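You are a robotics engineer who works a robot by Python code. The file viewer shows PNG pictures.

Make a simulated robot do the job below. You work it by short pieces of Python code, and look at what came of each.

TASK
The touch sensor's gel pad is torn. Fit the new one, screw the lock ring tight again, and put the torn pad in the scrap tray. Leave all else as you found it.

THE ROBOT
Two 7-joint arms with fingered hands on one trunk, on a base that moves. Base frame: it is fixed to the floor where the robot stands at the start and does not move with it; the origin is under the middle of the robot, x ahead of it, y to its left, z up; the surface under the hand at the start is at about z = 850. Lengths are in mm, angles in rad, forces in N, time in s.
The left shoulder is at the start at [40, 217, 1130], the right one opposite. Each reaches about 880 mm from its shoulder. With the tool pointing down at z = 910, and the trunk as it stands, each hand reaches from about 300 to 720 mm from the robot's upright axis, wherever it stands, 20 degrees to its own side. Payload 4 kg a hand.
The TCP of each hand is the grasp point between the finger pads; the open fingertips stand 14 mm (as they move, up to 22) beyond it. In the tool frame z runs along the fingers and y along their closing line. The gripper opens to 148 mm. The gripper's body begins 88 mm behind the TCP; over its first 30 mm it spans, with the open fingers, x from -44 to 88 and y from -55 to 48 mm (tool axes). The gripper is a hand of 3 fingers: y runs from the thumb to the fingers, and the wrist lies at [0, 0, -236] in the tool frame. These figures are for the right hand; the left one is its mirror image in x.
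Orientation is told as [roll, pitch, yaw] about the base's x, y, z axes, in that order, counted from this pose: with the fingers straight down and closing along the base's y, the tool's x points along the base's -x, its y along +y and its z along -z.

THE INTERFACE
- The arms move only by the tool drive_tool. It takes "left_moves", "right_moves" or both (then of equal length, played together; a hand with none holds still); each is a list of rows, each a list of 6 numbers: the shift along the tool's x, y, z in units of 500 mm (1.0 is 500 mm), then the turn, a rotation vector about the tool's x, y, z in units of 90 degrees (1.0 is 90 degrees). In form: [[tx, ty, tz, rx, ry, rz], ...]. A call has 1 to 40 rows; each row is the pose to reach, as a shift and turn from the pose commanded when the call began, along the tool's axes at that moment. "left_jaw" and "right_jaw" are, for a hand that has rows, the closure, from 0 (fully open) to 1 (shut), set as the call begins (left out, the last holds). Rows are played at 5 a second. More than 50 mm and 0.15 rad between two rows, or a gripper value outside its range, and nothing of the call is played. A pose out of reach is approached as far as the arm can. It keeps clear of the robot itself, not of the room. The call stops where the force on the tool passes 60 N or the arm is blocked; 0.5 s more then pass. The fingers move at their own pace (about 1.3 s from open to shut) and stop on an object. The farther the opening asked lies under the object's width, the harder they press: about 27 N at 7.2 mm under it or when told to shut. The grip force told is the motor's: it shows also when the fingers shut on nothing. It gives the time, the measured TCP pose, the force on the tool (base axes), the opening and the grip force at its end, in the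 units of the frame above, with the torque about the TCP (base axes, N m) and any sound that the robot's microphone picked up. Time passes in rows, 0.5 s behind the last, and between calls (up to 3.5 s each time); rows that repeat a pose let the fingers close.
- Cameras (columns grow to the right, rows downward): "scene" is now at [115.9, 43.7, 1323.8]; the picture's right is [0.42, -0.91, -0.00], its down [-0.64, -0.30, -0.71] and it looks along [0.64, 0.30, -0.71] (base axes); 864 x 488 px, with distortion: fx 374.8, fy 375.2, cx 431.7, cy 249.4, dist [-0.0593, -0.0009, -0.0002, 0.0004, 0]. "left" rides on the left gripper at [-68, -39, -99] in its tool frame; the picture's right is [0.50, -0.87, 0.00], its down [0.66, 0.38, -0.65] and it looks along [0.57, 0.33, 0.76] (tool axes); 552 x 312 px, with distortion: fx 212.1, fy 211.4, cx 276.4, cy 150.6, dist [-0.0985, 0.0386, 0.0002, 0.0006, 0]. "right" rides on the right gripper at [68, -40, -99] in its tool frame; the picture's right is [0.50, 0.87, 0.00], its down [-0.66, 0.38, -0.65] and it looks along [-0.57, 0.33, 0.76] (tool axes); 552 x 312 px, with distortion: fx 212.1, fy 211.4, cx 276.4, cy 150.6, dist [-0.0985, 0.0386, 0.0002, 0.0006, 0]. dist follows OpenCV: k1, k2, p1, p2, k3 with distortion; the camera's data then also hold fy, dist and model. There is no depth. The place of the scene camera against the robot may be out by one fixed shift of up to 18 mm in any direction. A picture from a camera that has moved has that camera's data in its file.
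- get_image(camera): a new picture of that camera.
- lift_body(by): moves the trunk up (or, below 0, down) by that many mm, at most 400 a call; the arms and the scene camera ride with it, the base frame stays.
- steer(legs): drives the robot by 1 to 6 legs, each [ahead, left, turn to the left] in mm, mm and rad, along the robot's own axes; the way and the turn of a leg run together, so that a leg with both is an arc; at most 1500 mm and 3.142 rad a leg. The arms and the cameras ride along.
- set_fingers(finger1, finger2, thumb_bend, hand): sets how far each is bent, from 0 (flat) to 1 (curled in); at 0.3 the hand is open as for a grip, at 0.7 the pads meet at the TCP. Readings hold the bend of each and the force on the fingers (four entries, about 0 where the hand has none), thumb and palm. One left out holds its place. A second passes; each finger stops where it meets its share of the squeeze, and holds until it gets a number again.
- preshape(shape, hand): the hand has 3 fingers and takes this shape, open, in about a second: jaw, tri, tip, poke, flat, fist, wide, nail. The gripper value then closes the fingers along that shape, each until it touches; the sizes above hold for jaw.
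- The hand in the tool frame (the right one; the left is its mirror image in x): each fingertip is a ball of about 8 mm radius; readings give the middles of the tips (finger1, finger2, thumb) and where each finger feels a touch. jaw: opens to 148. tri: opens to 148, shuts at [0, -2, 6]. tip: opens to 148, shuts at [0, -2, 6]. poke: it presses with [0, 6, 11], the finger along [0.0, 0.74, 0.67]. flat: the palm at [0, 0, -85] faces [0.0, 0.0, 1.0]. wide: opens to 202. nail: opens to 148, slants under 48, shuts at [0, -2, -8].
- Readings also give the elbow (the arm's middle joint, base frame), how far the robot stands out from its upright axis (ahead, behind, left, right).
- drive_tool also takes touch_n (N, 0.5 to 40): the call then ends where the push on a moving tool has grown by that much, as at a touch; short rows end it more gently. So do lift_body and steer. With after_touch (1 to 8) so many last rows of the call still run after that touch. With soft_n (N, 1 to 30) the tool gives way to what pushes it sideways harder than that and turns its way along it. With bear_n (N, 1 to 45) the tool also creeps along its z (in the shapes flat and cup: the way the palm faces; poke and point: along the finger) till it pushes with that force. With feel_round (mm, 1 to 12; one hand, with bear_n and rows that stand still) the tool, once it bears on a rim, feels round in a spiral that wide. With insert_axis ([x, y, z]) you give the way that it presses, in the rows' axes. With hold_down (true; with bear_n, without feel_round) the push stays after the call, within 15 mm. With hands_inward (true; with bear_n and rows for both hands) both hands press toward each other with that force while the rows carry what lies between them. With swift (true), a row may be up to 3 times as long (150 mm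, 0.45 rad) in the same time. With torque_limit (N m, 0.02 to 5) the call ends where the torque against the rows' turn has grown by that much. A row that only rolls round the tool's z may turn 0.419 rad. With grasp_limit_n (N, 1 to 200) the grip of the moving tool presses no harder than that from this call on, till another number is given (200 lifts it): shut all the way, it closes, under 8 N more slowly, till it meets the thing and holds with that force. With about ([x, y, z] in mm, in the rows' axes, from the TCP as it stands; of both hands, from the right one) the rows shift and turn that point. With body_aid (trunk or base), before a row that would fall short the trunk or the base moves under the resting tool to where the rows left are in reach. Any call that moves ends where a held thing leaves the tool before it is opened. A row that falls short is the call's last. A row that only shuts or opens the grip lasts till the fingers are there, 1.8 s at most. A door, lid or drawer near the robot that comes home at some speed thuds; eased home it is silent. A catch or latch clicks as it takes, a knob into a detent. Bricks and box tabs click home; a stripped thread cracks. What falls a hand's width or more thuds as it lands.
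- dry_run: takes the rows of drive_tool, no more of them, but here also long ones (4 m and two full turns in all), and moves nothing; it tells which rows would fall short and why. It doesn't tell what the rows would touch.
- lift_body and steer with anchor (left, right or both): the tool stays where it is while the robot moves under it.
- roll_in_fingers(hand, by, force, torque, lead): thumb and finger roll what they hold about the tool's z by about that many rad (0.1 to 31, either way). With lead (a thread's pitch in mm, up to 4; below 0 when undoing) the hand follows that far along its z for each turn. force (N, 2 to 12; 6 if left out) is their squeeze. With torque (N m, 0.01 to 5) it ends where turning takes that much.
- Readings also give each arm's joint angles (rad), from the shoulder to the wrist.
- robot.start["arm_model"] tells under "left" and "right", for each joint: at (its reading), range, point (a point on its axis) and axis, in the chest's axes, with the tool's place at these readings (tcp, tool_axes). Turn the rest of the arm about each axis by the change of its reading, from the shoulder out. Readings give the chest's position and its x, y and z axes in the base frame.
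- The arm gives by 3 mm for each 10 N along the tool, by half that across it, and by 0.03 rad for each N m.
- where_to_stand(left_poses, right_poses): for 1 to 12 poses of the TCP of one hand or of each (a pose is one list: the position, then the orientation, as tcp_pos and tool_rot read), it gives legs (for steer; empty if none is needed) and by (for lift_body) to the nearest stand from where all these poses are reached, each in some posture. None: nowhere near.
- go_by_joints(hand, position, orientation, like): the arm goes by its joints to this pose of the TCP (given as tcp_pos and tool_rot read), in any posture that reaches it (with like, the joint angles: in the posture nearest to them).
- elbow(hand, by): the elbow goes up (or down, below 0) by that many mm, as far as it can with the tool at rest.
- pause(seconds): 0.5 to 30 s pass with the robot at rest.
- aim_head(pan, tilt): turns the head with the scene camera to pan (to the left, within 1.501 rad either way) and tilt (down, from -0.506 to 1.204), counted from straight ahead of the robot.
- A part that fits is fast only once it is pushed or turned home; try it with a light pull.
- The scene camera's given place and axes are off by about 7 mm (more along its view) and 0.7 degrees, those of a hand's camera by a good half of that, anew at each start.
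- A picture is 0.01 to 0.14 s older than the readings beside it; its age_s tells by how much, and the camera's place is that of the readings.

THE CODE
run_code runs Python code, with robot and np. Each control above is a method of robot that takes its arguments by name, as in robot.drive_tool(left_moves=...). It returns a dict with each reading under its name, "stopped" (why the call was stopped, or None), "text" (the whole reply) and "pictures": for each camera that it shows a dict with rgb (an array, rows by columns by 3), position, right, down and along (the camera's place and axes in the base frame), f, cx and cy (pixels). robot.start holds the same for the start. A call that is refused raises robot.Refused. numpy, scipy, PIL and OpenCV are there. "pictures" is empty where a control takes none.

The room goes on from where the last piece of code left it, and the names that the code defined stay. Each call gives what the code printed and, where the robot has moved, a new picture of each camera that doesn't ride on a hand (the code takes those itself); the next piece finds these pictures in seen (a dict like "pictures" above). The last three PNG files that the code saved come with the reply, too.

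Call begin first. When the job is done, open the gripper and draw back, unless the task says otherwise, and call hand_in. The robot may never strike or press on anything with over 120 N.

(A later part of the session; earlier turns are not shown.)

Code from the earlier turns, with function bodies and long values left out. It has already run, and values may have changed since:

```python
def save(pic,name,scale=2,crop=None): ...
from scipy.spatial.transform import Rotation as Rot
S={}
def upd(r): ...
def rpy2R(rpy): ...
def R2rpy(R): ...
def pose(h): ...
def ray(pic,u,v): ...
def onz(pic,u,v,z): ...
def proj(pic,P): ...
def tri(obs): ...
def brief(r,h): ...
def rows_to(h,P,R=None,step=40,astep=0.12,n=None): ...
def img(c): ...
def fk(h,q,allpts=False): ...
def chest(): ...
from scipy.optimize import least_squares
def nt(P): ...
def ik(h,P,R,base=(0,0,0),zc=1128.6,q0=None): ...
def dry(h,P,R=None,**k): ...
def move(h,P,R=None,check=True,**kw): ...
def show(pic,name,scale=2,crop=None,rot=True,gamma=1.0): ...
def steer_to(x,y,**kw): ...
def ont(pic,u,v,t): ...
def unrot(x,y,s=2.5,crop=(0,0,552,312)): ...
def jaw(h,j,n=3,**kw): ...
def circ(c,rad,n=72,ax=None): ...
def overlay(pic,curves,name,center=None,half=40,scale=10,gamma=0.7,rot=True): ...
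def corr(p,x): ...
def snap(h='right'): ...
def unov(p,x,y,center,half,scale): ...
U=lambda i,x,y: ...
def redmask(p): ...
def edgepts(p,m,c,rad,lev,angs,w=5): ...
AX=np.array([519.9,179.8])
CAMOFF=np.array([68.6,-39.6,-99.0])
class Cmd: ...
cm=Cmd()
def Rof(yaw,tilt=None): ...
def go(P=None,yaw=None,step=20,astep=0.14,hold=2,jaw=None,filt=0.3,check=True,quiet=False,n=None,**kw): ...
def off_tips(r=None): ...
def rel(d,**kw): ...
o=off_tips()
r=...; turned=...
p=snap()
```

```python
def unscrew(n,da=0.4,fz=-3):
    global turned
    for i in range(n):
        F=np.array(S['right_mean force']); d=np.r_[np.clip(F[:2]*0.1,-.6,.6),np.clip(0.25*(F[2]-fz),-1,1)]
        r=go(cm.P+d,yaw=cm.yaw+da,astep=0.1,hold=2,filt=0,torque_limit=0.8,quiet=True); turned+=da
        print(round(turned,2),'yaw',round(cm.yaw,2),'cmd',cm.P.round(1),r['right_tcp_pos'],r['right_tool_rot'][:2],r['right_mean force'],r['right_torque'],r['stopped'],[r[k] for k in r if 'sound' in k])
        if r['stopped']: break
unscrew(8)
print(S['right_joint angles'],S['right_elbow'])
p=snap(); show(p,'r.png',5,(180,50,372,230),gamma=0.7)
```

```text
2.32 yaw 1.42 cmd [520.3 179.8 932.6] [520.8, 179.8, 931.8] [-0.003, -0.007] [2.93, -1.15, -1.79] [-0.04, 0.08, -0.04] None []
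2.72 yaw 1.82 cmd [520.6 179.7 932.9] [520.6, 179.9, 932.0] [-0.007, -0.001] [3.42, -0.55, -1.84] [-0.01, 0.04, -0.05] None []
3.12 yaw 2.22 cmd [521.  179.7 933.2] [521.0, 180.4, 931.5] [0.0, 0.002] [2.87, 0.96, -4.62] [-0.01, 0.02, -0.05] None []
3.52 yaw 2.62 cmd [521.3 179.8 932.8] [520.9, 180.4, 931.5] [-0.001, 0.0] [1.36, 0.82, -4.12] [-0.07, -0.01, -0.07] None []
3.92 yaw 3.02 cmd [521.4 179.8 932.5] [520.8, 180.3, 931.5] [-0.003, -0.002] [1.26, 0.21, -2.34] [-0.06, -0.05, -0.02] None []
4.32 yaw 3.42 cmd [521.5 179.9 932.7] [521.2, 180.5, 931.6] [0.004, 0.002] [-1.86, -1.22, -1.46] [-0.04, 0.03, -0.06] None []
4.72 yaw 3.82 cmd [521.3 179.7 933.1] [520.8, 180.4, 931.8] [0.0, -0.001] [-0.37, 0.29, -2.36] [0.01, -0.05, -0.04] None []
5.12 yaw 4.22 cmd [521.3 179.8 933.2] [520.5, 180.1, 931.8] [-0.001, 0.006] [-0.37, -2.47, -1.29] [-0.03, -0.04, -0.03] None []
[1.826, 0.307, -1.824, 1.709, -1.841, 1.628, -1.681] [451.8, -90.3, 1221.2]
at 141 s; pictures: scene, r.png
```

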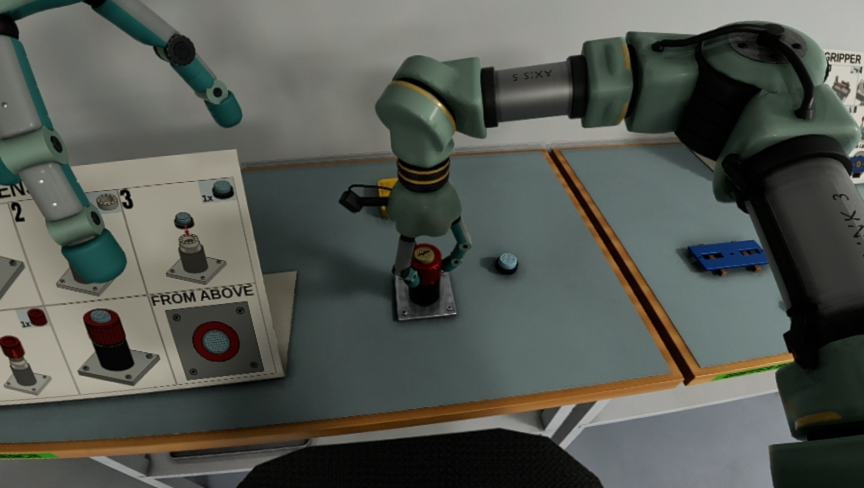

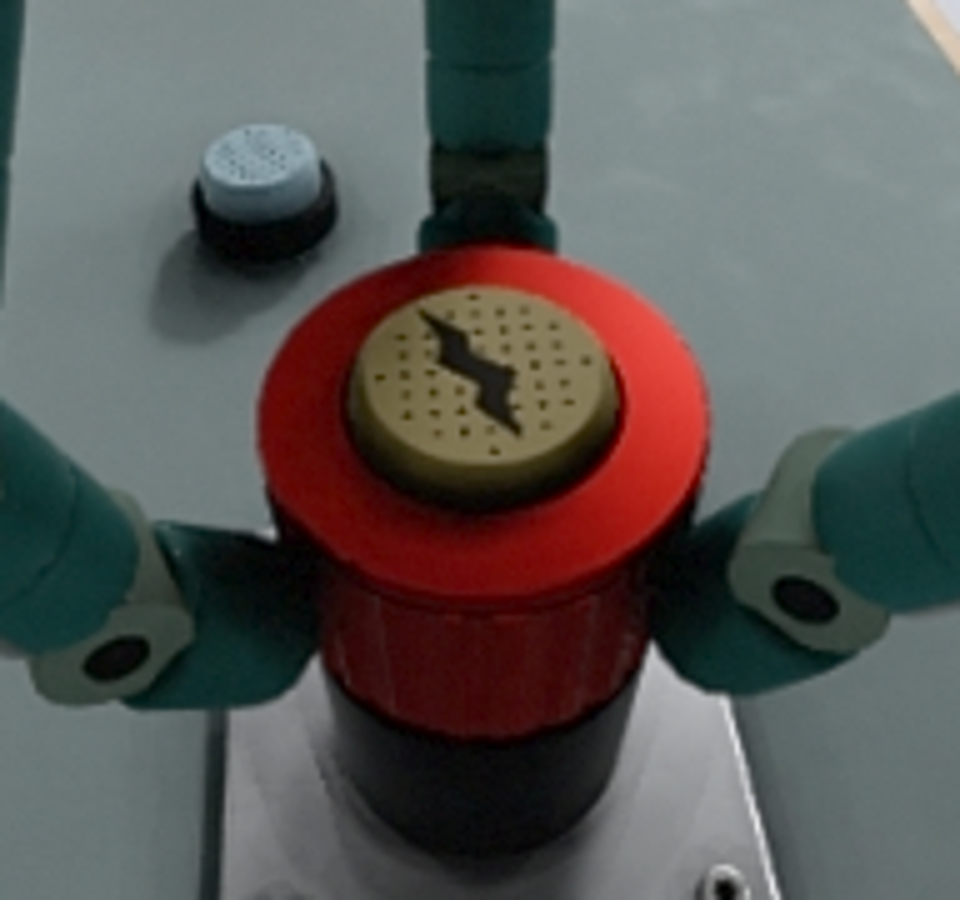

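```python
unscrew(2)
print(S['right_joint angles'])
def regrip(yaw,gl=15,z=None):
    r=jaw('right',0.55,n=4); print('free pos',r['right_tcp_pos'],r['right_mean force'])
    P=cm.P.copy()
    if z is not None: P[2]=z
    r=go(P,yaw=yaw,astep=0.3,hold=3,filt=0,touch_n=8); print(r['right_joint angles'])
    if r['stopped']: raise RuntimeError(r['stopped'])
    r=jaw('right',1.0,n=8,grasp_limit_n=gl); print(off_tips(),r['right_mean force'],r['right_tcp_pos'])
regrip(-0.8)
unscrew(6)
p=snap(); show(p,'r.png',5,(180,50,372,230),gamma=0.7)
```

```text
5.52 yaw 4.62 cmd [521.4 179.5 934. ] [520.0, 179.6, 932.4] [0.004, 0.003] [-0.83, -2.31, -4.55] [-0.07, 0.02, -0.01] None []
5.92 yaw 5.02 cmd [521.3 179.3 933.6] [520.1, 179.3, 932.4] [0.001, 0.002] [-0.71, -2.64, -2.5] [-0.03, -0.05, -0.04] None []
[1.864, 0.295, -1.878, 1.705, -1.784, 1.574, -2.471]
0.55 open 66.0 grip 0.1 [[34.9, 19.5, 6.5], [-36.6, 19.0, 6.2], [-0.8, -41.0, 6.5]] [0.52, 0.52, 0.52] [0.1, 0.0, 0.0, 0.0, 0.0, 0.0] None
free pos [520.2, 180.1, 932.0] [-0.3, -0.67, -0.81]
t 151.6 stop: None | right [520.3, 179.4, 933.9] [0.006, -0.002, -0.802] F [0.3, 0.7, 0.2] T [0.01, 0.0, 0.01] open 66.2 grip 0.1
[1.47, 0.304, -1.3, 1.705, -2.478, 2.288, 3.025]
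1.0 open 46.3 grip 15.7 [[26.9, 15.1, 5.7], [-27.0, 15.2, 6.0], [0.1, -30.1, 6.1]] [0.58, 0.58, 0.57] [14.0, 13.8, 0.0, 0.1, 13.1, 0.0] None
[0.44440315 0.32092111] [0.14, 0.15, 0.11] [520.4, 179.3, 933.4]
6.32 yaw -0.4 cmd [521.3 179.3 934.4] [520.2, 179.1, 933.8] [0.002, 0.0] [0.6, 0.91, -2.17] [0.02, -0.06, -0.04] None []
6.72 yaw 0.0 cmd [521.4 179.4 934.6] [520.5, 178.9, 933.9] [0.002, 0.0] [-0.19, 0.37, -1.42] [0.02, -0.03, -0.04] None []
7.12 yaw 0.4 cmd [521.4 179.4 935. ] [520.5, 179.0, 934.0] [0.005, -0.007] [2.12, -1.95, -0.78] [-0.04, 0.02, -0.05] None []
7.52 yaw 0.8 cmd [521.6 179.2 935.5] [520.8, 179.1, 934.3] [0.002, -0.001] [0.1, -1.66, -3.26] [-0.02, 0.0, -0.05] None []
7.92 yaw 1.2 cmd [521.6 179.1 935.5] [520.9, 180.2, 933.7] [0.003, -0.003] [1.14, -1.72, -1.53] [-0.02, 0.01, -0.07] None []
8.32 yaw 1.6 cmd [521.7 178.9 935.8] [521.2, 180.2, 933.9] [0.001, 0.0] [1.0, -0.17, -1.47] [0.0, 0.03, -0.05] None []
at 163 s; pictures: scene, r.png
```

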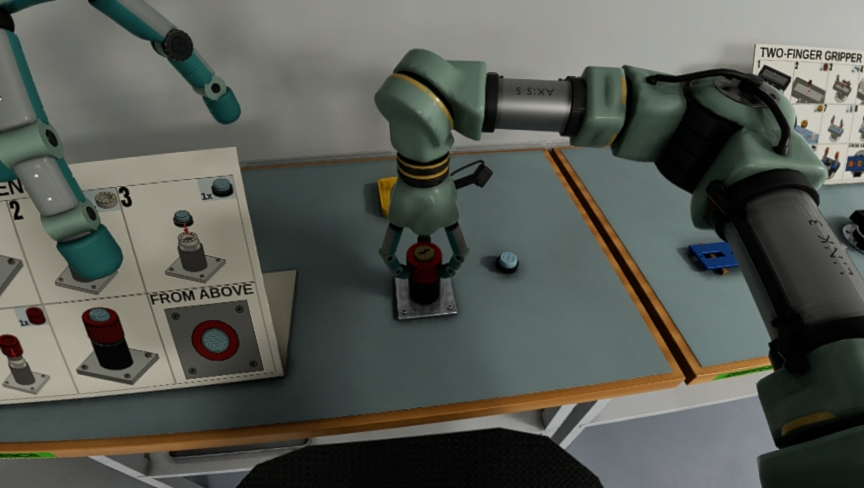

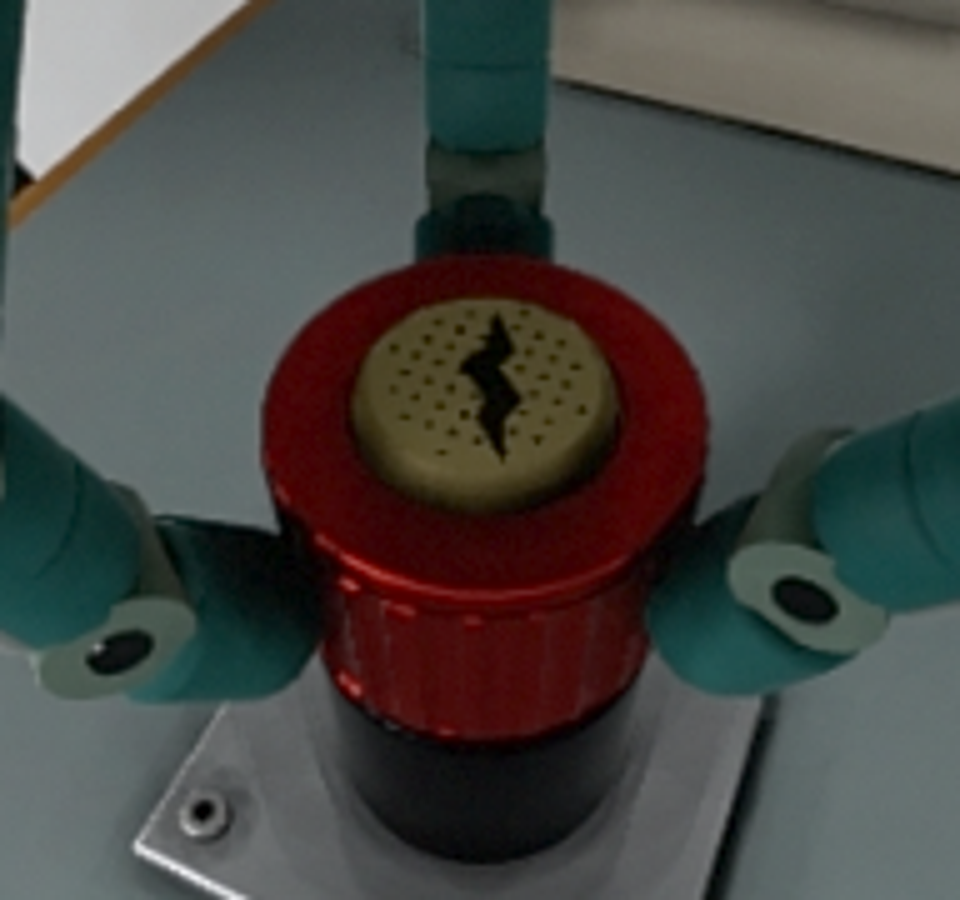

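```python
unscrew(9)
print(S['right_joint angles'])
p=snap(); show(p,'r.png',5,(180,50,372,230),gamma=0.7)
```

```text
8.72 yaw 2.0 cmd [521.7 179.  936.1] [521.0, 180.5, 934.0] [-0.004, -0.002] [2.77, 0.36, -1.86] [-0.02, 0.05, -0.06] None []
9.12 yaw 2.4 cmd [522.  179.  936.4] [520.2, 180.3, 934.7] [0.001, 0.003] [2.17, 1.37, -3.9] [0.0, 0.01, -0.06] None []
9.52 yaw 2.8 cmd [522.2 179.1 936.2] [520.1, 180.5, 934.8] [0.002, -0.004] [0.37, 1.38, -2.38] [0.02, 0.02, -0.04] None []
9.92 yaw 3.2 cmd [522.3 179.3 936.3] [519.9, 180.8, 934.8] [0.001, -0.002] [-1.07, 1.56, -2.01] [-0.01, -0.01, -0.05] None []
10.32 yaw 3.6 cmd [522.2 179.4 936.6] [520.8, 181.5, 936.2] [0.004, 0.004] [-2.15, 2.89, -2.55] [-0.04, 0.04, -0.03] None []
10.72 yaw 4.0 cmd [522.  179.7 936.7] [520.6, 181.5, 936.4] [0.0, 0.0] [-3.68, -0.06, -4.14] [-0.05, 0.0, -0.04] None []
11.12 yaw 4.4 cmd [521.6 179.7 936.4] [520.4, 181.2, 936.6] [0.005, 0.005] [-4.08, -0.57, -4.86] [-0.02, 0.01, -0.02] None []
11.52 yaw 4.8 cmd [521.2 179.7 935.9] [519.0, 180.4, 935.7] [0.005, 0.002] [-2.25, 0.47, -2.16] [-0.01, 0.01, 0.0] None []
11.92 yaw 5.2 cmd [521.  179.7 936.1] [519.2, 180.1, 935.8] [0.0, 0.002] [-2.3, -1.37, -2.01] [-0.04, 0.01, -0.03] None []
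[1.892, 0.29, -1.899, 1.698, -1.747, 1.559, -2.658]
at 176 s; pictures: scene, r.png
```

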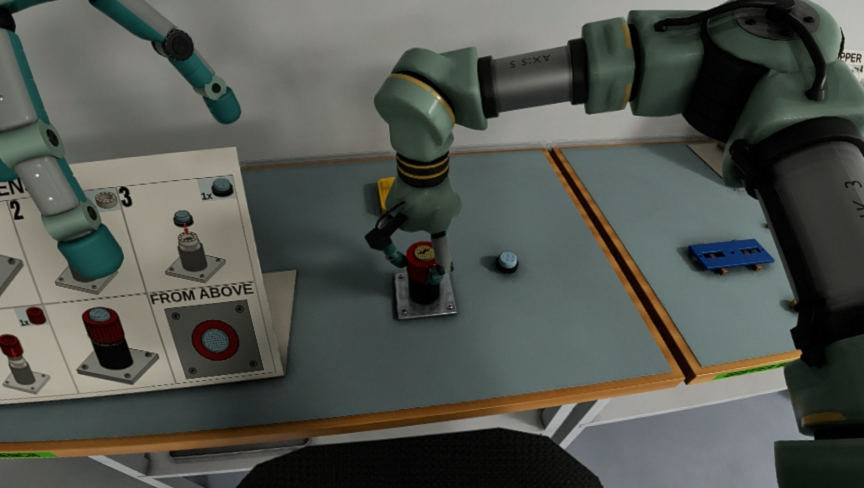

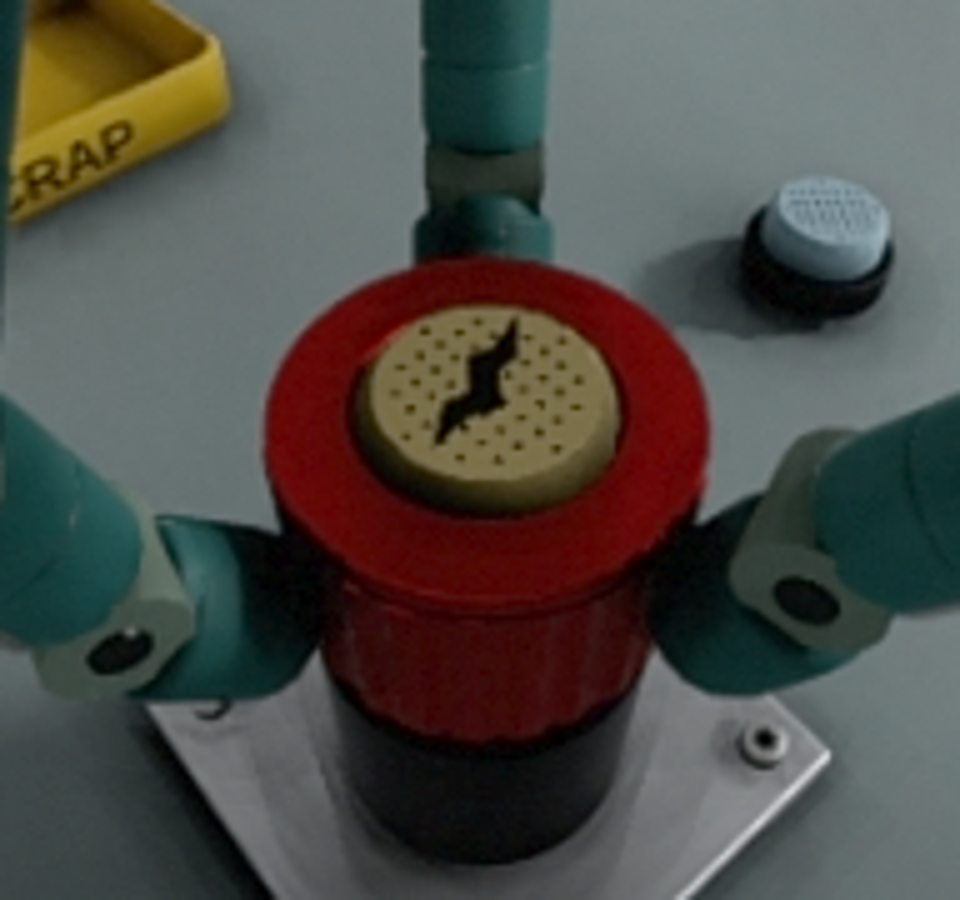

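```python
regrip(-0.6)
def unscrew_until(nmax):
    lo=0
    for i in range(nmax):
        unscrew(1)
        lo=lo+1 if S['right_mean force'][2]>-0.9 else 0
        if lo>=3 or S['stopped']: print('loose?'); break
unscrew_until(14)
print(S['right_joint angles'])
p=snap(); show(p,'r.png',5,(180,50,372,230),gamma=0.7)
```

```text
0.55 open 65.9 grip 0.0 [[34.8, 20.7, 6.5], [-36.3, 21.1, 6.2], [0.2, -40.9, 5.7]] [0.52, 0.52, 0.52] [0.1, 0.0, 0.0, 0.0, 0.0, 0.0] None
free pos [519.6, 180.6, 936.8] [-0.59, -0.69, -1.28]
t 182.4 stop: None | right [519.3, 180.4, 936.7] [0.008, -0.002, -0.606] F [0.0, 0.2, -0.1] T [0.01, 0.02, 0.0] open 65.9 grip 0.0
[1.484, 0.309, -1.319, 1.709, -2.442, 2.253, 2.85]
1.0 open 48.2 grip 15.0 [[26.7, 15.1, 5.4], [-27.2, 15.8, 5.4], [0.0, -31.7, 5.3]] [0.59, 0.57, 0.57] [12.2, 12.8, 0.1, 0.0, 13.2, 0.1] None
[ 0.1335753  -0.60534726] [-0.07, 0.15, -0.01] [519.6, 180.3, 936.3]
12.32 yaw -0.2 cmd [520.9 179.7 936.9] [519.3, 180.0, 936.4] [0.003, 0.001] [-0.9, 0.44, -0.37] [0.01, -0.01, -0.02] None []
12.72 yaw 0.2 cmd [520.9 179.8 937.5] [519.5, 179.9, 936.5] [0.004, 0.002] [-0.31, 0.16, -0.05] [-0.02, 0.01, -0.05] None []
13.12 yaw 0.6 cmd [520.8 179.8 938.3] [519.6, 180.0, 936.8] [-0.004, -0.004] [-0.6, -1.75, -2.55] [-0.01, 0.02, -0.06] None []
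13.52 yaw 1.0 cmd [520.8 179.6 938.4] [520.7, 179.1, 936.5] [0.001, 0.0] [-1.49, -2.96, -2.25] [-0.08, 0.02, -0.02] None []
13.92 yaw 1.4 cmd [520.6 179.3 938.6] [520.9, 178.8, 936.7] [0.0, -0.002] [-0.65, -2.19, -2.67] [-0.05, 0.01, -0.04] None []
14.32 yaw 1.8 cmd [520.6 179.1 938.7] [519.9, 178.8, 937.6] [0.001, 0.0] [-0.91, -2.62, -2.71] [-0.03, 0.05, -0.03] None []
14.72 yaw 2.2 cmd [520.5 178.8 938.7] [519.7, 178.4, 937.8] [-0.001, 0.002] [2.9, -1.4, -2.93] [0.02, -0.06, -0.02] None []
15.12 yaw 2.6 cmd [520.7 178.7 938.7] [520.3, 178.7, 937.9] [-0.001, 0.004] [1.88, -1.41, -3.38] [0.0, 0.03, -0.05] None []
15.52 yaw 3.0 cmd [520.9 178.5 938.7] [520.8, 179.6, 937.4] [-0.002, 0.004] [3.25, 0.52, -3.32] [0.02, 0.0, -0.06] None []
15.92 yaw 3.4 cmd [521.3 178.6 938.6] [520.8, 179.8, 937.5] [0.0, 0.002] [4.19, 2.38, -3.57] [0.03, -0.04, -0.07] None []
16.32 yaw 3.8 cmd [521.7 178.8 938.4] [521.2, 180.0, 938.3] [-0.001, 0.007] [2.46, 2.18, -2.24] [0.02, -0.01, -0.07] None []
16.72 yaw 4.2 cmd [521.9 179.1 938.6] [521.2, 180.5, 938.3] [-0.002, 0.003] [-0.03, 0.82, -0.93] [-0.01, 0.03, -0.04] None []
17.12 yaw 4.6 cmd [521.9 179.1 939.1] [520.5, 181.0, 937.7] [0.0, 0.001] [-1.17, 0.48, -0.85] [0.01, 0.03, -0.01] None []
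17.52 yaw 5.0 cmd [521.8 179.2 939.7] [520.0, 181.1, 938.0] [0.002, 0.005] [1.04, 1.01, -2.74] [-0.03, 0.03, 0.0] None []
[1.878, 0.295, -1.88, 1.702, -1.768, 1.573, -2.459]
at 204 s; pictures: scene, r.png
```

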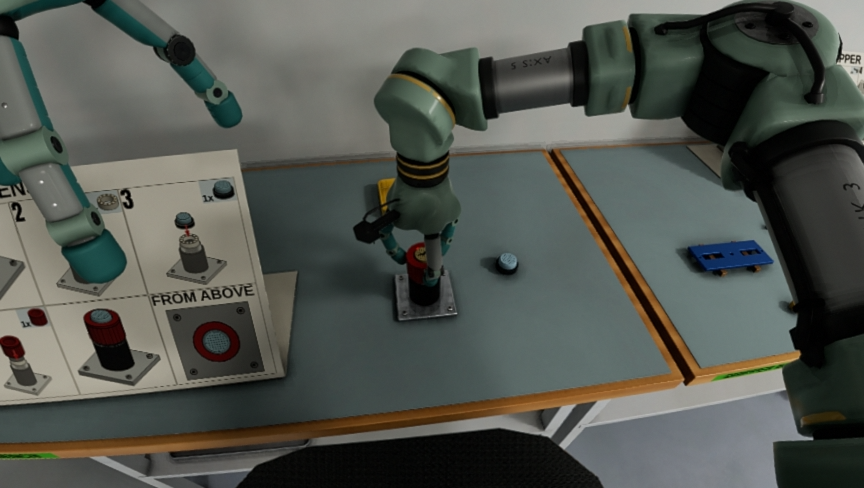

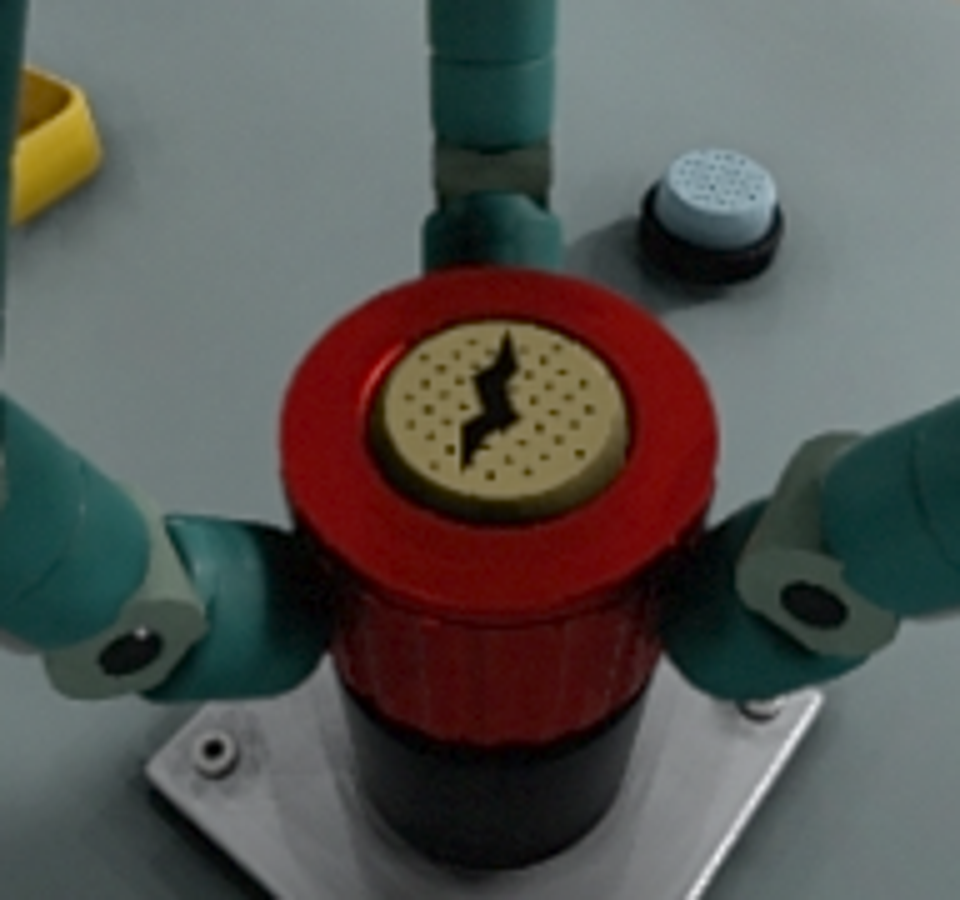

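```python
regrip(-0.6)
def unscrew_until(nmax):
    lo=0
    for i in range(nmax):
        unscrew(1)
        lo=lo+1 if S['right_mean force'][2]>-0.9 else 0
        if lo>=4 or S['stopped']: print('loose?'); break
unscrew_until(14)
print(S['right_joint angles'])
p=snap(); show(p,'r.png',5,(180,50,372,230),gamma=0.7)
```

```text
0.55 open 65.8 grip 0.1 [[35.2, 19.7, 5.5], [-36.1, 19.7, 5.5], [-0.3, -41.4, 6.4]] [0.52, 0.52, 0.52] [0.0, 0.0, 0.0, 0.0, 0.0, 0.1] None
free pos [519.9, 180.0, 940.0] [0.03, -0.02, -1.32]
t 210.5 stop: None | right [522.6, 179.1, 941.7] [0.009, 0.001, -0.602] F [0.7, 0.2, -1.1] T [-0.02, 0.01, 0.0] open 65.9 grip 0.1
[1.515, 0.312, -1.344, 1.696, -2.396, 2.222, 2.861]
1.0 open 46.7 grip 15.3 [[28.6, 15.8, 6.6], [-25.8, 14.2, 6.9], [0.4, -31.4, 6.0]] [0.57, 0.59, 0.57] [13.4, 13.1, 0.0, 0.1, 13.0, 0.1] None
[-1.66724793  0.85986207] [0.06, -0.33, 0.1] [522.2, 178.8, 941.3]
17.92 yaw -0.2 cmd [521.8 179.2 940.4] [521.2, 178.5, 941.6] [0.005, 0.001] [2.46, 0.3, 1.15] [0.02, -0.02, -0.06] None []
18.32 yaw 0.2 cmd [522.1 179.2 941.4] [521.1, 178.7, 941.9] [0.003, 0.0] [1.86, 1.1, -2.68] [0.03, -0.01, -0.07] None []
18.72 yaw 0.6 cmd [522.2 179.3 941.5] [520.9, 180.7, 942.7] [0.004, -0.004] [0.08, 1.38, -0.11] [0.04, 0.01, -0.07] None []
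19.12 yaw 1.0 cmd [522.3 179.4 942.3] [520.7, 181.0, 943.1] [0.0, -0.003] [-1.04, 1.84, -2.1] [0.03, 0.06, -0.04] None []
19.52 yaw 1.4 cmd [522.1 179.6 942.5] [520.7, 181.2, 943.1] [0.001, -0.001] [-2.1, 1.32, -1.29] [0.01, 0.09, -0.04] None []
19.92 yaw 1.8 cmd [521.9 179.7 942.9] [520.7, 181.4, 941.8] [-0.004, 0.001] [-1.82, 1.35, -2.73] [-0.01, 0.08, -0.05] None []
20.32 yaw 2.2 cmd [521.8 179.9 943. ] [520.2, 181.5, 942.1] [0.002, -0.001] [-2.13, 1.15, -4.15] [0.02, 0.06, -0.05] None []
20.72 yaw 2.6 cmd [521.5 180.  942.7] [520.1, 181.6, 942.7] [0.003, -0.002] [-1.01, 0.32, -2.88] [0.02, 0.03, -0.07] None []
21.12 yaw 3.0 cmd [521.4 180.  942.7] [519.9, 181.2, 942.9] [0.001, -0.004] [-3.98, 0.12, -2.86] [0.01, 0.02, -0.07] None []
21.52 yaw 3.4 cmd [521.  180.  942.7] [519.3, 179.9, 942.2] [0.0, -0.002] [-3.78, 0.14, -1.45] [-0.02, 0.03, -0.02] None []
21.92 yaw 3.8 cmd [520.7 180.1 943.1] [519.1, 179.7, 942.5] [0.002, -0.002] [-2.0, -2.13, -2.89] [-0.03, -0.01, -0.04] None []
22.32 yaw 4.2 cmd [520.5 179.8 943.2] [518.0, 178.9, 941.5] [-0.002, -0.003] [-1.09, -1.94, -1.26] [-0.02, -0.01, -0.03] None []
22.72 yaw 4.6 cmd [520.4 179.6 943.6] [518.2, 178.6, 941.5] [0.002, 0.001] [-1.17, -2.65, -2.48] [-0.09, 0.0, -0.03] None []
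23.12 yaw 5.0 cmd [520.2 179.4 943.7] [518.2, 178.4, 941.8] [0.003, 0.0] [1.32, -3.67, -2.14] [-0.04, 0.01, -0.05] None []
[1.899, 0.293, -1.887, 1.703, -1.752, 1.578, -2.464]
at 233 s; pictures: scene, r.png
```

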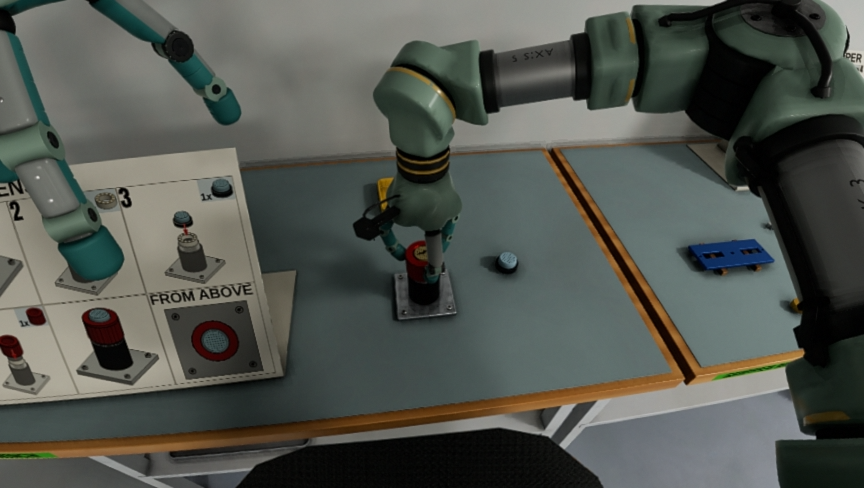

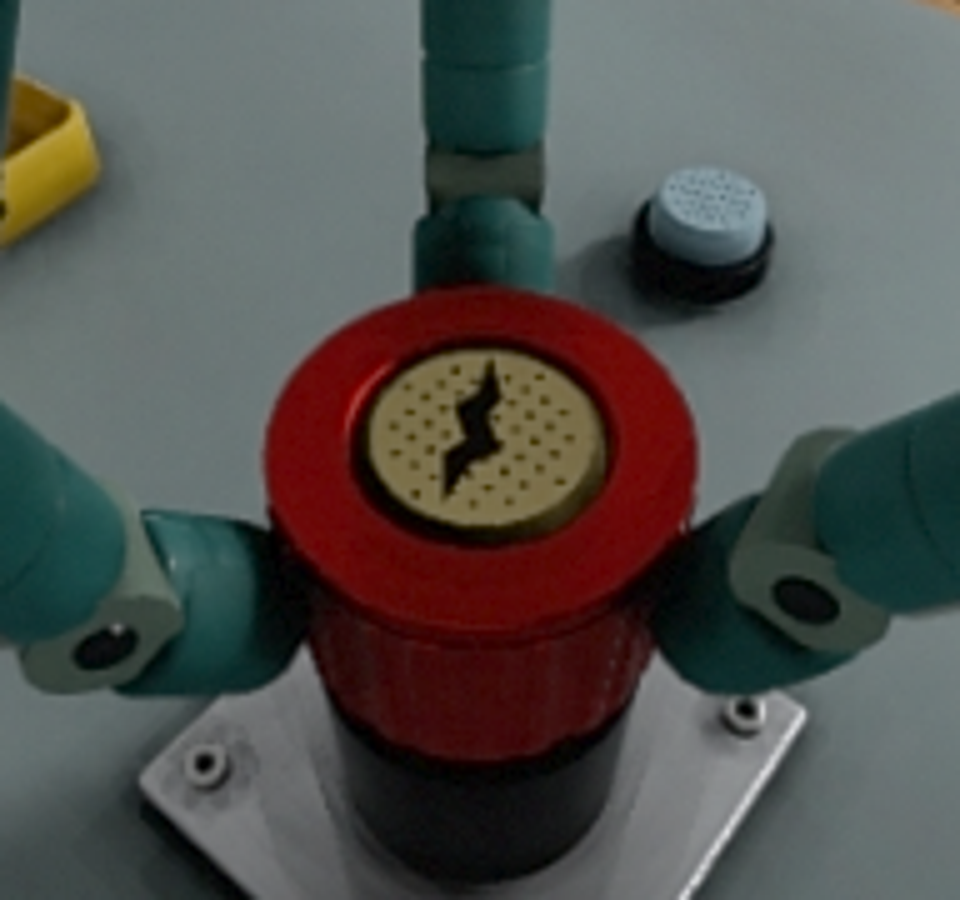

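```python
def ringfit(p,c0,rad=25.25,fixxy=False):
    c=np.array(c0,float)
    for it in range(4):
        a0=np.arctan2(*(c-p['position'])[[1,0]]); a=p['rgb'].astype(float)
        m=(a[...,0]-a[...,1])/(a.sum(2)+15)
        angs=a0+np.r_[np.linspace(-1.55,-0.45,16),np.linspace(0.45,1.55,16)]
        E=edgepts(p,-a[...,1],c,rad,None,angs,3)
        if fixxy: f=lambda x:[np.linalg.norm(onz(p,*e,x[0])[:2]-c[:2])-rad for e in E]; s_=least_squares(f,[c[2]],loss='soft_l1',f_scale=.3); c[2]=s_.x[0]
        else: f=lambda x:[np.linalg.norm(onz(p,*e,x[2])[:2]-x[:2])-rad for e in E]; s_=least_squares(f,c,loss='soft_l1',f_scale=.3); c=s_.x
    return c.round(2),np.std(s_.fun).round(2)
print(ringfit(p,[*AX,946]),ringfit(p,[*AX,946],fixxy=True))
for i in range(3):
    r=rel([0,0,1],hold=3); print(r['right_mean force'])
    if r['right_mean force'][2]<-7: break
```

```text
(array([520.66, 180.14, 944.53]), np.float64(0.1)) (array([519.9 , 179.8 , 944.79]), np.float64(0.65))
t 233.4 stop: None | right [518.0, 178.5, 941.8] [0.005, -0.002, -1.281] F [3.1, -4.3, -3.2] T [-0.05, -0.03, -0.03] open 47.3 grip 15.0
[2.69, -4.23, -2.74]
t 234.3 stop: None | right [519.8, 178.6, 943.0] [0.003, -0.002, -1.281] F [2.6, -4.5, -6.5] T [-0.02, -0.04, -0.07] open 47.2 grip 15.4
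[1.87, -3.73, -5.88]
t 235.2 stop: None | right [519.8, 178.7, 943.0] [0.003, -0.002, -1.281] F [1.7, -3.5, -5.5] T [-0.01, -0.01, 0.0] open 47.1 grip 14.9
[1.6, -3.61, -6.43]
at 235 s; pictures: scene
```

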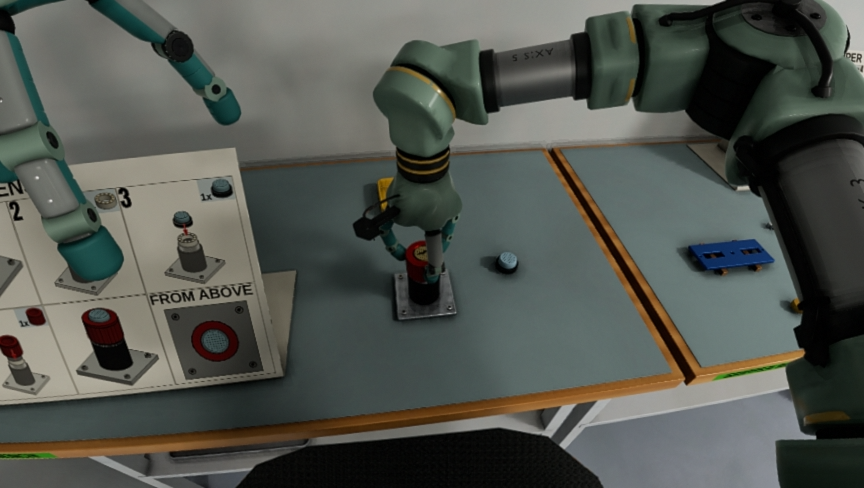

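```python
r=rel([0,0,-3.5],hold=2)
cm.P[:2]=[520.6,179.8]
regrip(-0.6,z=935)
unscrew_until(14)
print(S['right_joint angles'])
p=snap(); show(p,'r.png',5,(180,50,372,230),gamma=0.7); print(ringfit(p,[*AX,946]),ringfit(p,[*AX,946],fixxy=True))
```

```text
t 236.2 stop: None | right [519.7, 178.7, 942.7] [0.003, 0.0, -1.28] F [0.7, -2.9, -3.2] T [-0.05, -0.01, -0.04] open 47.5 grip 15.0
0.55 open 66.6 grip 0.0 [[34.5, 20.9, 5.7], [-36.0, 20.7, 5.5], [0.7, -42.2, 6.4]] [0.52, 0.52, 0.52] [0.1, 0.0, 0.0, 0.1, 0.0, 0.0] None
free pos [518.9, 179.4, 942.8] [0.32, -0.62, -1.06]
t 242.6 stop: None | right [519.9, 179.9, 936.6] [0.001, 0.001, -0.601] F [0.2, -0.2, -0.3] T [0.01, -0.01, 0.0] open 66.6 grip 0.0
[1.506, 0.311, -1.349, 1.702, -2.4, 2.22, 2.868]
1.0 open 45.7 grip 15.3 [[26.0, 14.5, 4.6], [-27.6, 15.7, 5.1], [0.6, -29.2, 5.9]] [0.58, 0.57, 0.58] [13.2, 12.6, 0.1, 0.1, 14.6, 0.0] None
[1.53204466 0.21654107] [-0.71, -0.63, -0.06] [519.8, 179.6, 936.1]
23.52 yaw -0.2 cmd [520.5 179.7 935.7] [520.0, 179.4, 936.4] [-0.002, 0.001] [-1.08, -2.28, -0.38] [-0.06, -0.01, -0.04] None []
23.92 yaw 0.2 cmd [520.4 179.5 936.4] [519.5, 179.5, 935.9] [0.001, 0.001] [1.96, -4.66, -0.4] [-0.07, -0.02, -0.05] None []
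24.32 yaw 0.6 cmd [520.6 179.  937. ] [520.5, 178.7, 935.8] [0.003, -0.008] [4.08, -3.02, -0.71] [-0.08, -0.03, -0.05] None []
24.72 yaw 1.0 cmd [521.  178.7 937.6] [521.0, 178.7, 936.1] [-0.005, -0.006] [2.16, -1.54, -2.69] [-0.05, -0.04, -0.01] None []
25.12 yaw 1.4 cmd [521.2 178.6 937.7] [522.4, 180.1, 936.0] [-0.004, -0.002] [2.37, 0.82, -3.08] [-0.02, -0.03, -0.04] None []
25.52 yaw 1.8 cmd [521.5 178.7 937.7] [520.2, 178.0, 938.7] [0.0, 0.001] [0.21, -0.09, -0.82] [-0.01, 0.0, 0.0] None []
25.92 yaw 2.2 cmd [521.5 178.7 938.2] [519.8, 178.3, 938.6] [-0.001, -0.002] [0.03, -0.15, -0.61] [-0.02, 0.02, 0.04] None []
26.32 yaw 2.6 cmd [521.5 178.6 938.8] [520.8, 180.3, 939.5] [-0.006, -0.001] [-0.36, 0.09, -0.37] [0.0, 0.04, 0.0] None []
26.72 yaw 3.0 cmd [521.5 178.7 939.5] [518.8, 178.5, 940.6] [-0.003, 0.001] [0.16, -0.19, -0.62] [0.01, -0.02, 0.01] None []
loose?
[1.813, 0.316, -1.77, 1.703, -1.881, 1.702, -0.494]
(array([519.1 , 178.17, 950.72]), np.float64(0.05)) (array([519.9 , 179.8 , 951.87]), np.float64(1.01))
at 258 s; pictures: scene, r.png
```

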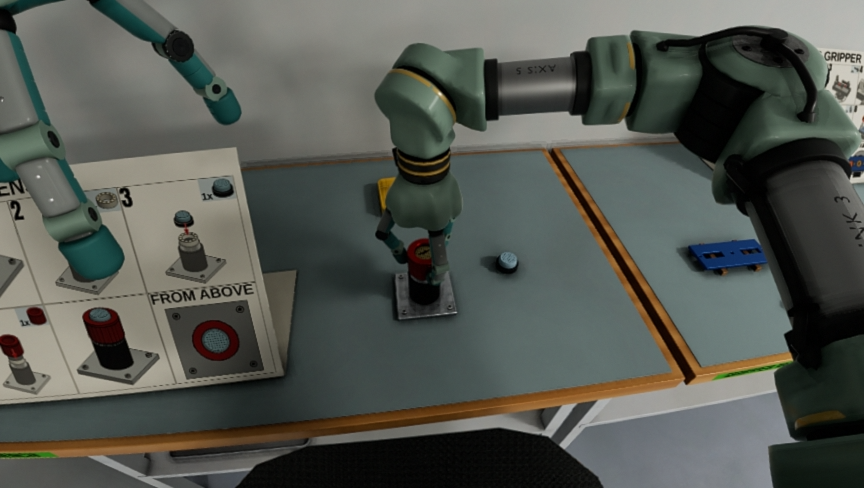

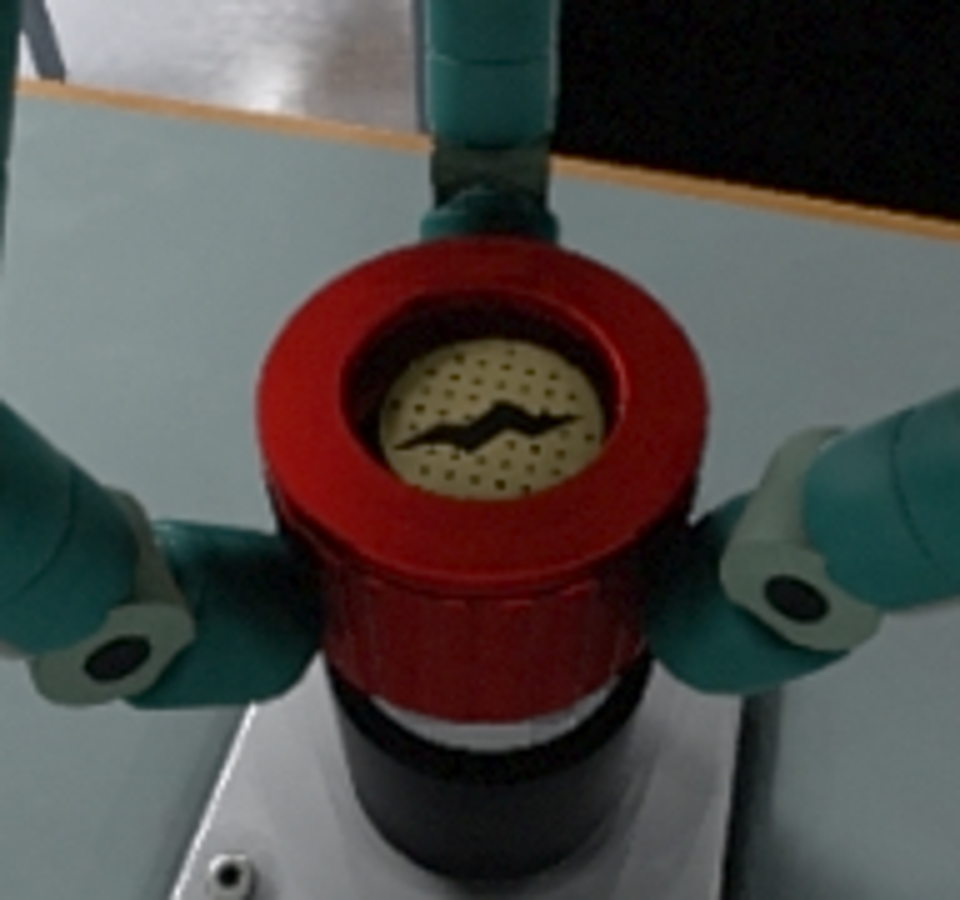

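```python
r=rel([0.6,1.2,6],step=2,hold=2,touch_n=4); print(r['right_mean force'])
p=snap(); print(ringfit(p,[*AX,956])); pa=p
r=rel([0,0,14],step=2,hold=2,touch_n=4); print(r['right_mean force'])
p=snap(); print(ringfit(p,[*AX,970])); pb=p
show(pa,'a.png',5,(180,50,372,230),gamma=0.7);show(pb,'r.png',5,(180,30,372,230),gamma=0.7)
```

```text
t 259.3 stop: None | right [520.7, 179.9, 946.7] [-0.003, 0.001, 3.003] F [-0.3, 0.0, -0.6] T [0.0, 0.04, 0.01] open 45.9 grip 15.3
[0.2, 0.25, -0.4]
(array([519.47, 179.09, 956.11]), np.float64(0.05))
t 261.8 stop: None | right [519.7, 179.6, 960.0] [-0.003, 0.001, 3.003] F [-0.4, 0.5, 0.0] T [0.03, -0.01, -0.01] open 44.7 grip 15.0
[-0.38, 0.11, -0.51]
(array([519.17, 178.79, 968.47]), np.float64(0.07))
at 262 s; pictures: scene, a.png, r.png
```

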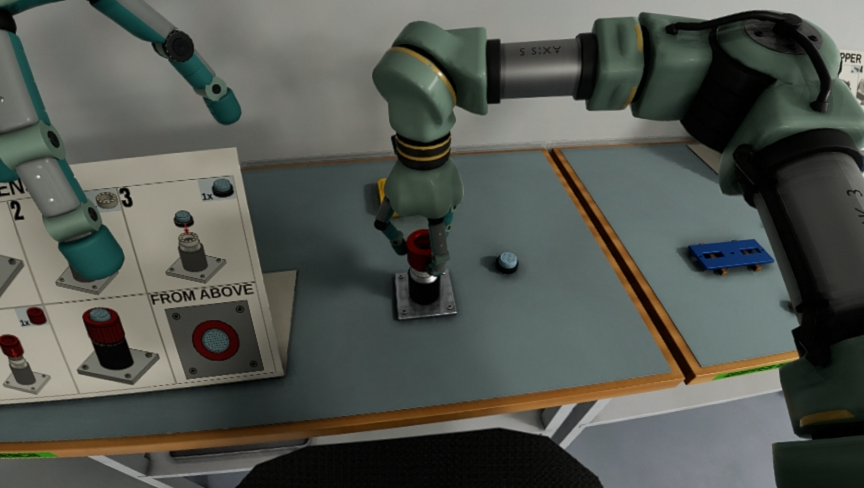

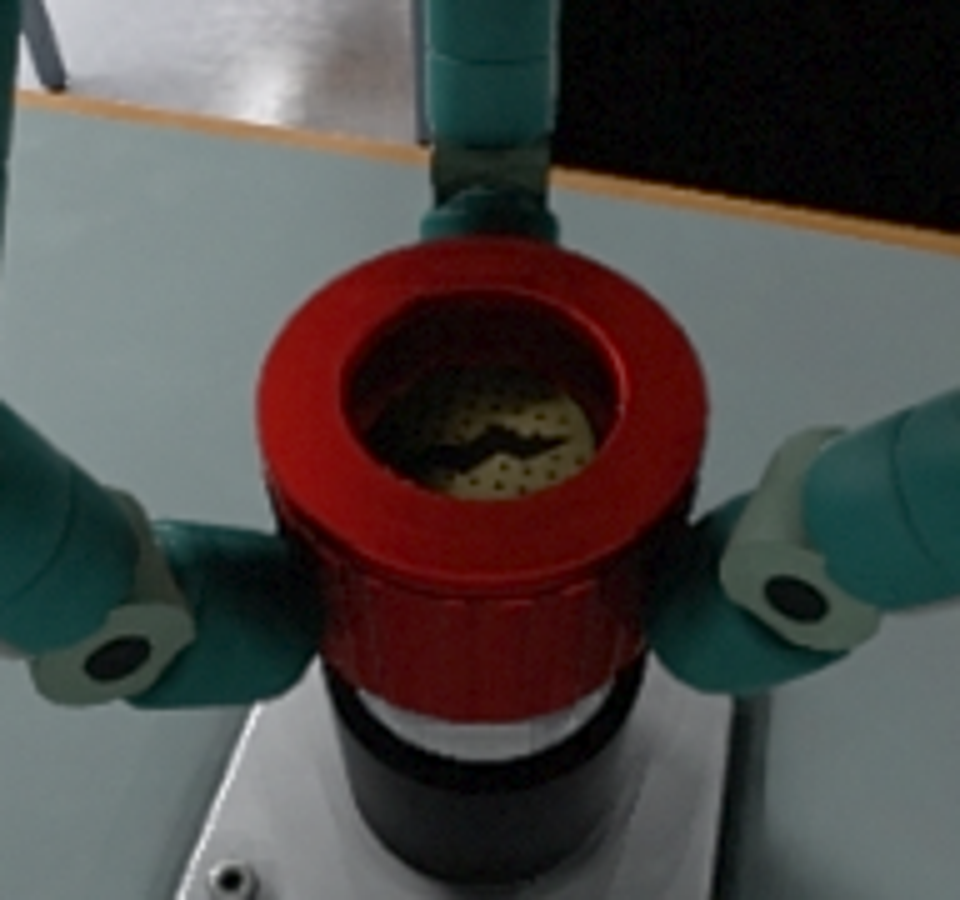

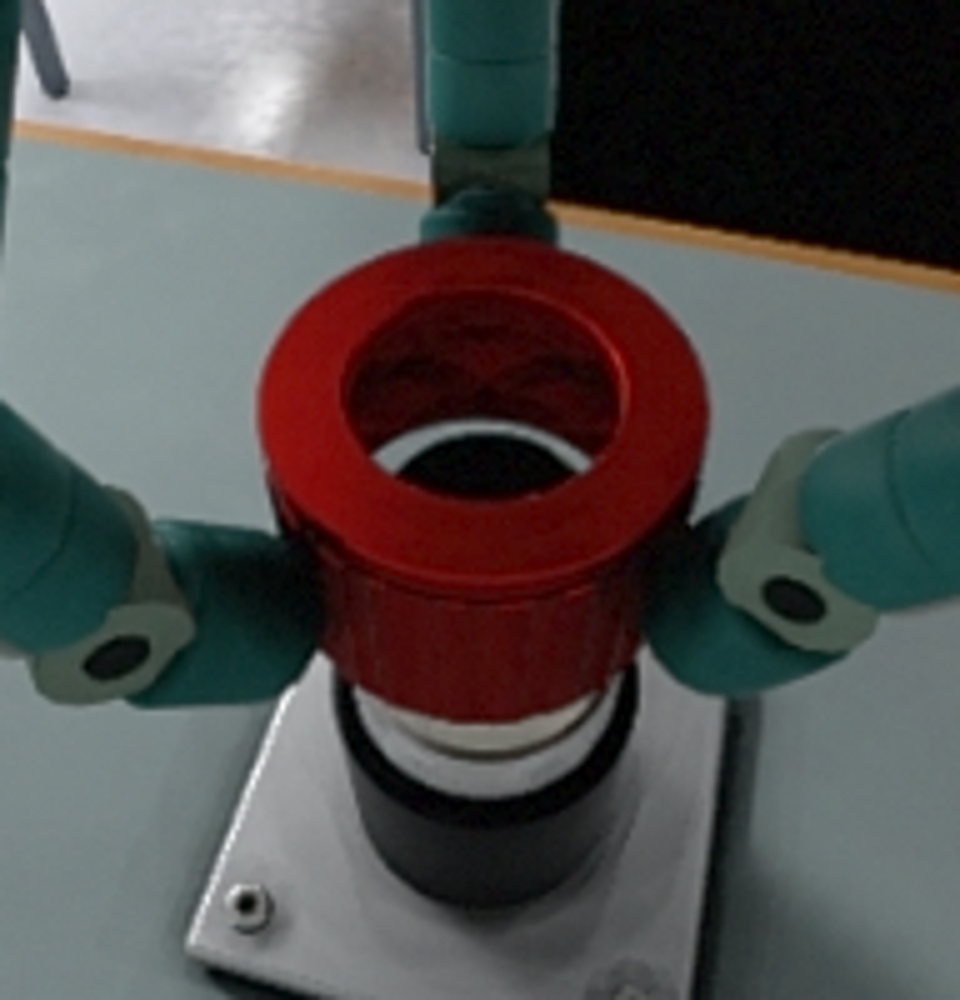

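```python
r=rel([0,0,32],step=4,hold=2,touch_n=4)
p=snap(); show(p,'a.png',5,(180,10,372,230),gamma=0.7)
r=go([470,50,990],2.0,step=20)
r=go([470,50,890],2.0,step=15,hold=2)
r=go([470,50,866],2.0,step=1.5,hold=0,touch_n=2)
p=snap(); show(p,'r.png',5,(180,30,372,230),gamma=0.7); print(ringfit(p,[470,50,886]),S['right_mean force'])
```

```text
t 264.5 stop: None | right [520.7, 180.1, 991.7] [-0.003, 0.001, 3.001] F [0.1, 0.4, 0.4] T [-0.01, 0.02, -0.02] open 44.7 grip 14.2
t 267.3 stop: None | right [470.0, 51.2, 989.4] [-0.005, -0.003, 2.006] F [0.3, -0.1, -0.1] T [-0.01, -0.05, -0.01] open 44.7 grip 15.1
t 269.2 stop: None | right [469.9, 48.6, 891.3] [-0.003, -0.002, 1.996] F [0.4, -0.3, -0.6] T [-0.01, 0.0, 0.02] open 44.7 grip 15.4
t 273.0 stop: stopped in row 16 (right hand): the force on the tool changed by as much as was asked; the commanded pose now lies on the row's line, as far along as the tool got | right [468.9, 50.9, 870.3] [-0.003, -0.002, 1.996] F [-0.1, -0.4, 0.2] T [0.04, -0.03, 0.01] open 44.5 grip 14.8
(array([483.62,  42.21, 896.73]), np.float64(0.64)) [-0.21, 0.16, 0.56]
at 273 s; pictures: scene, a.png, r.png
```

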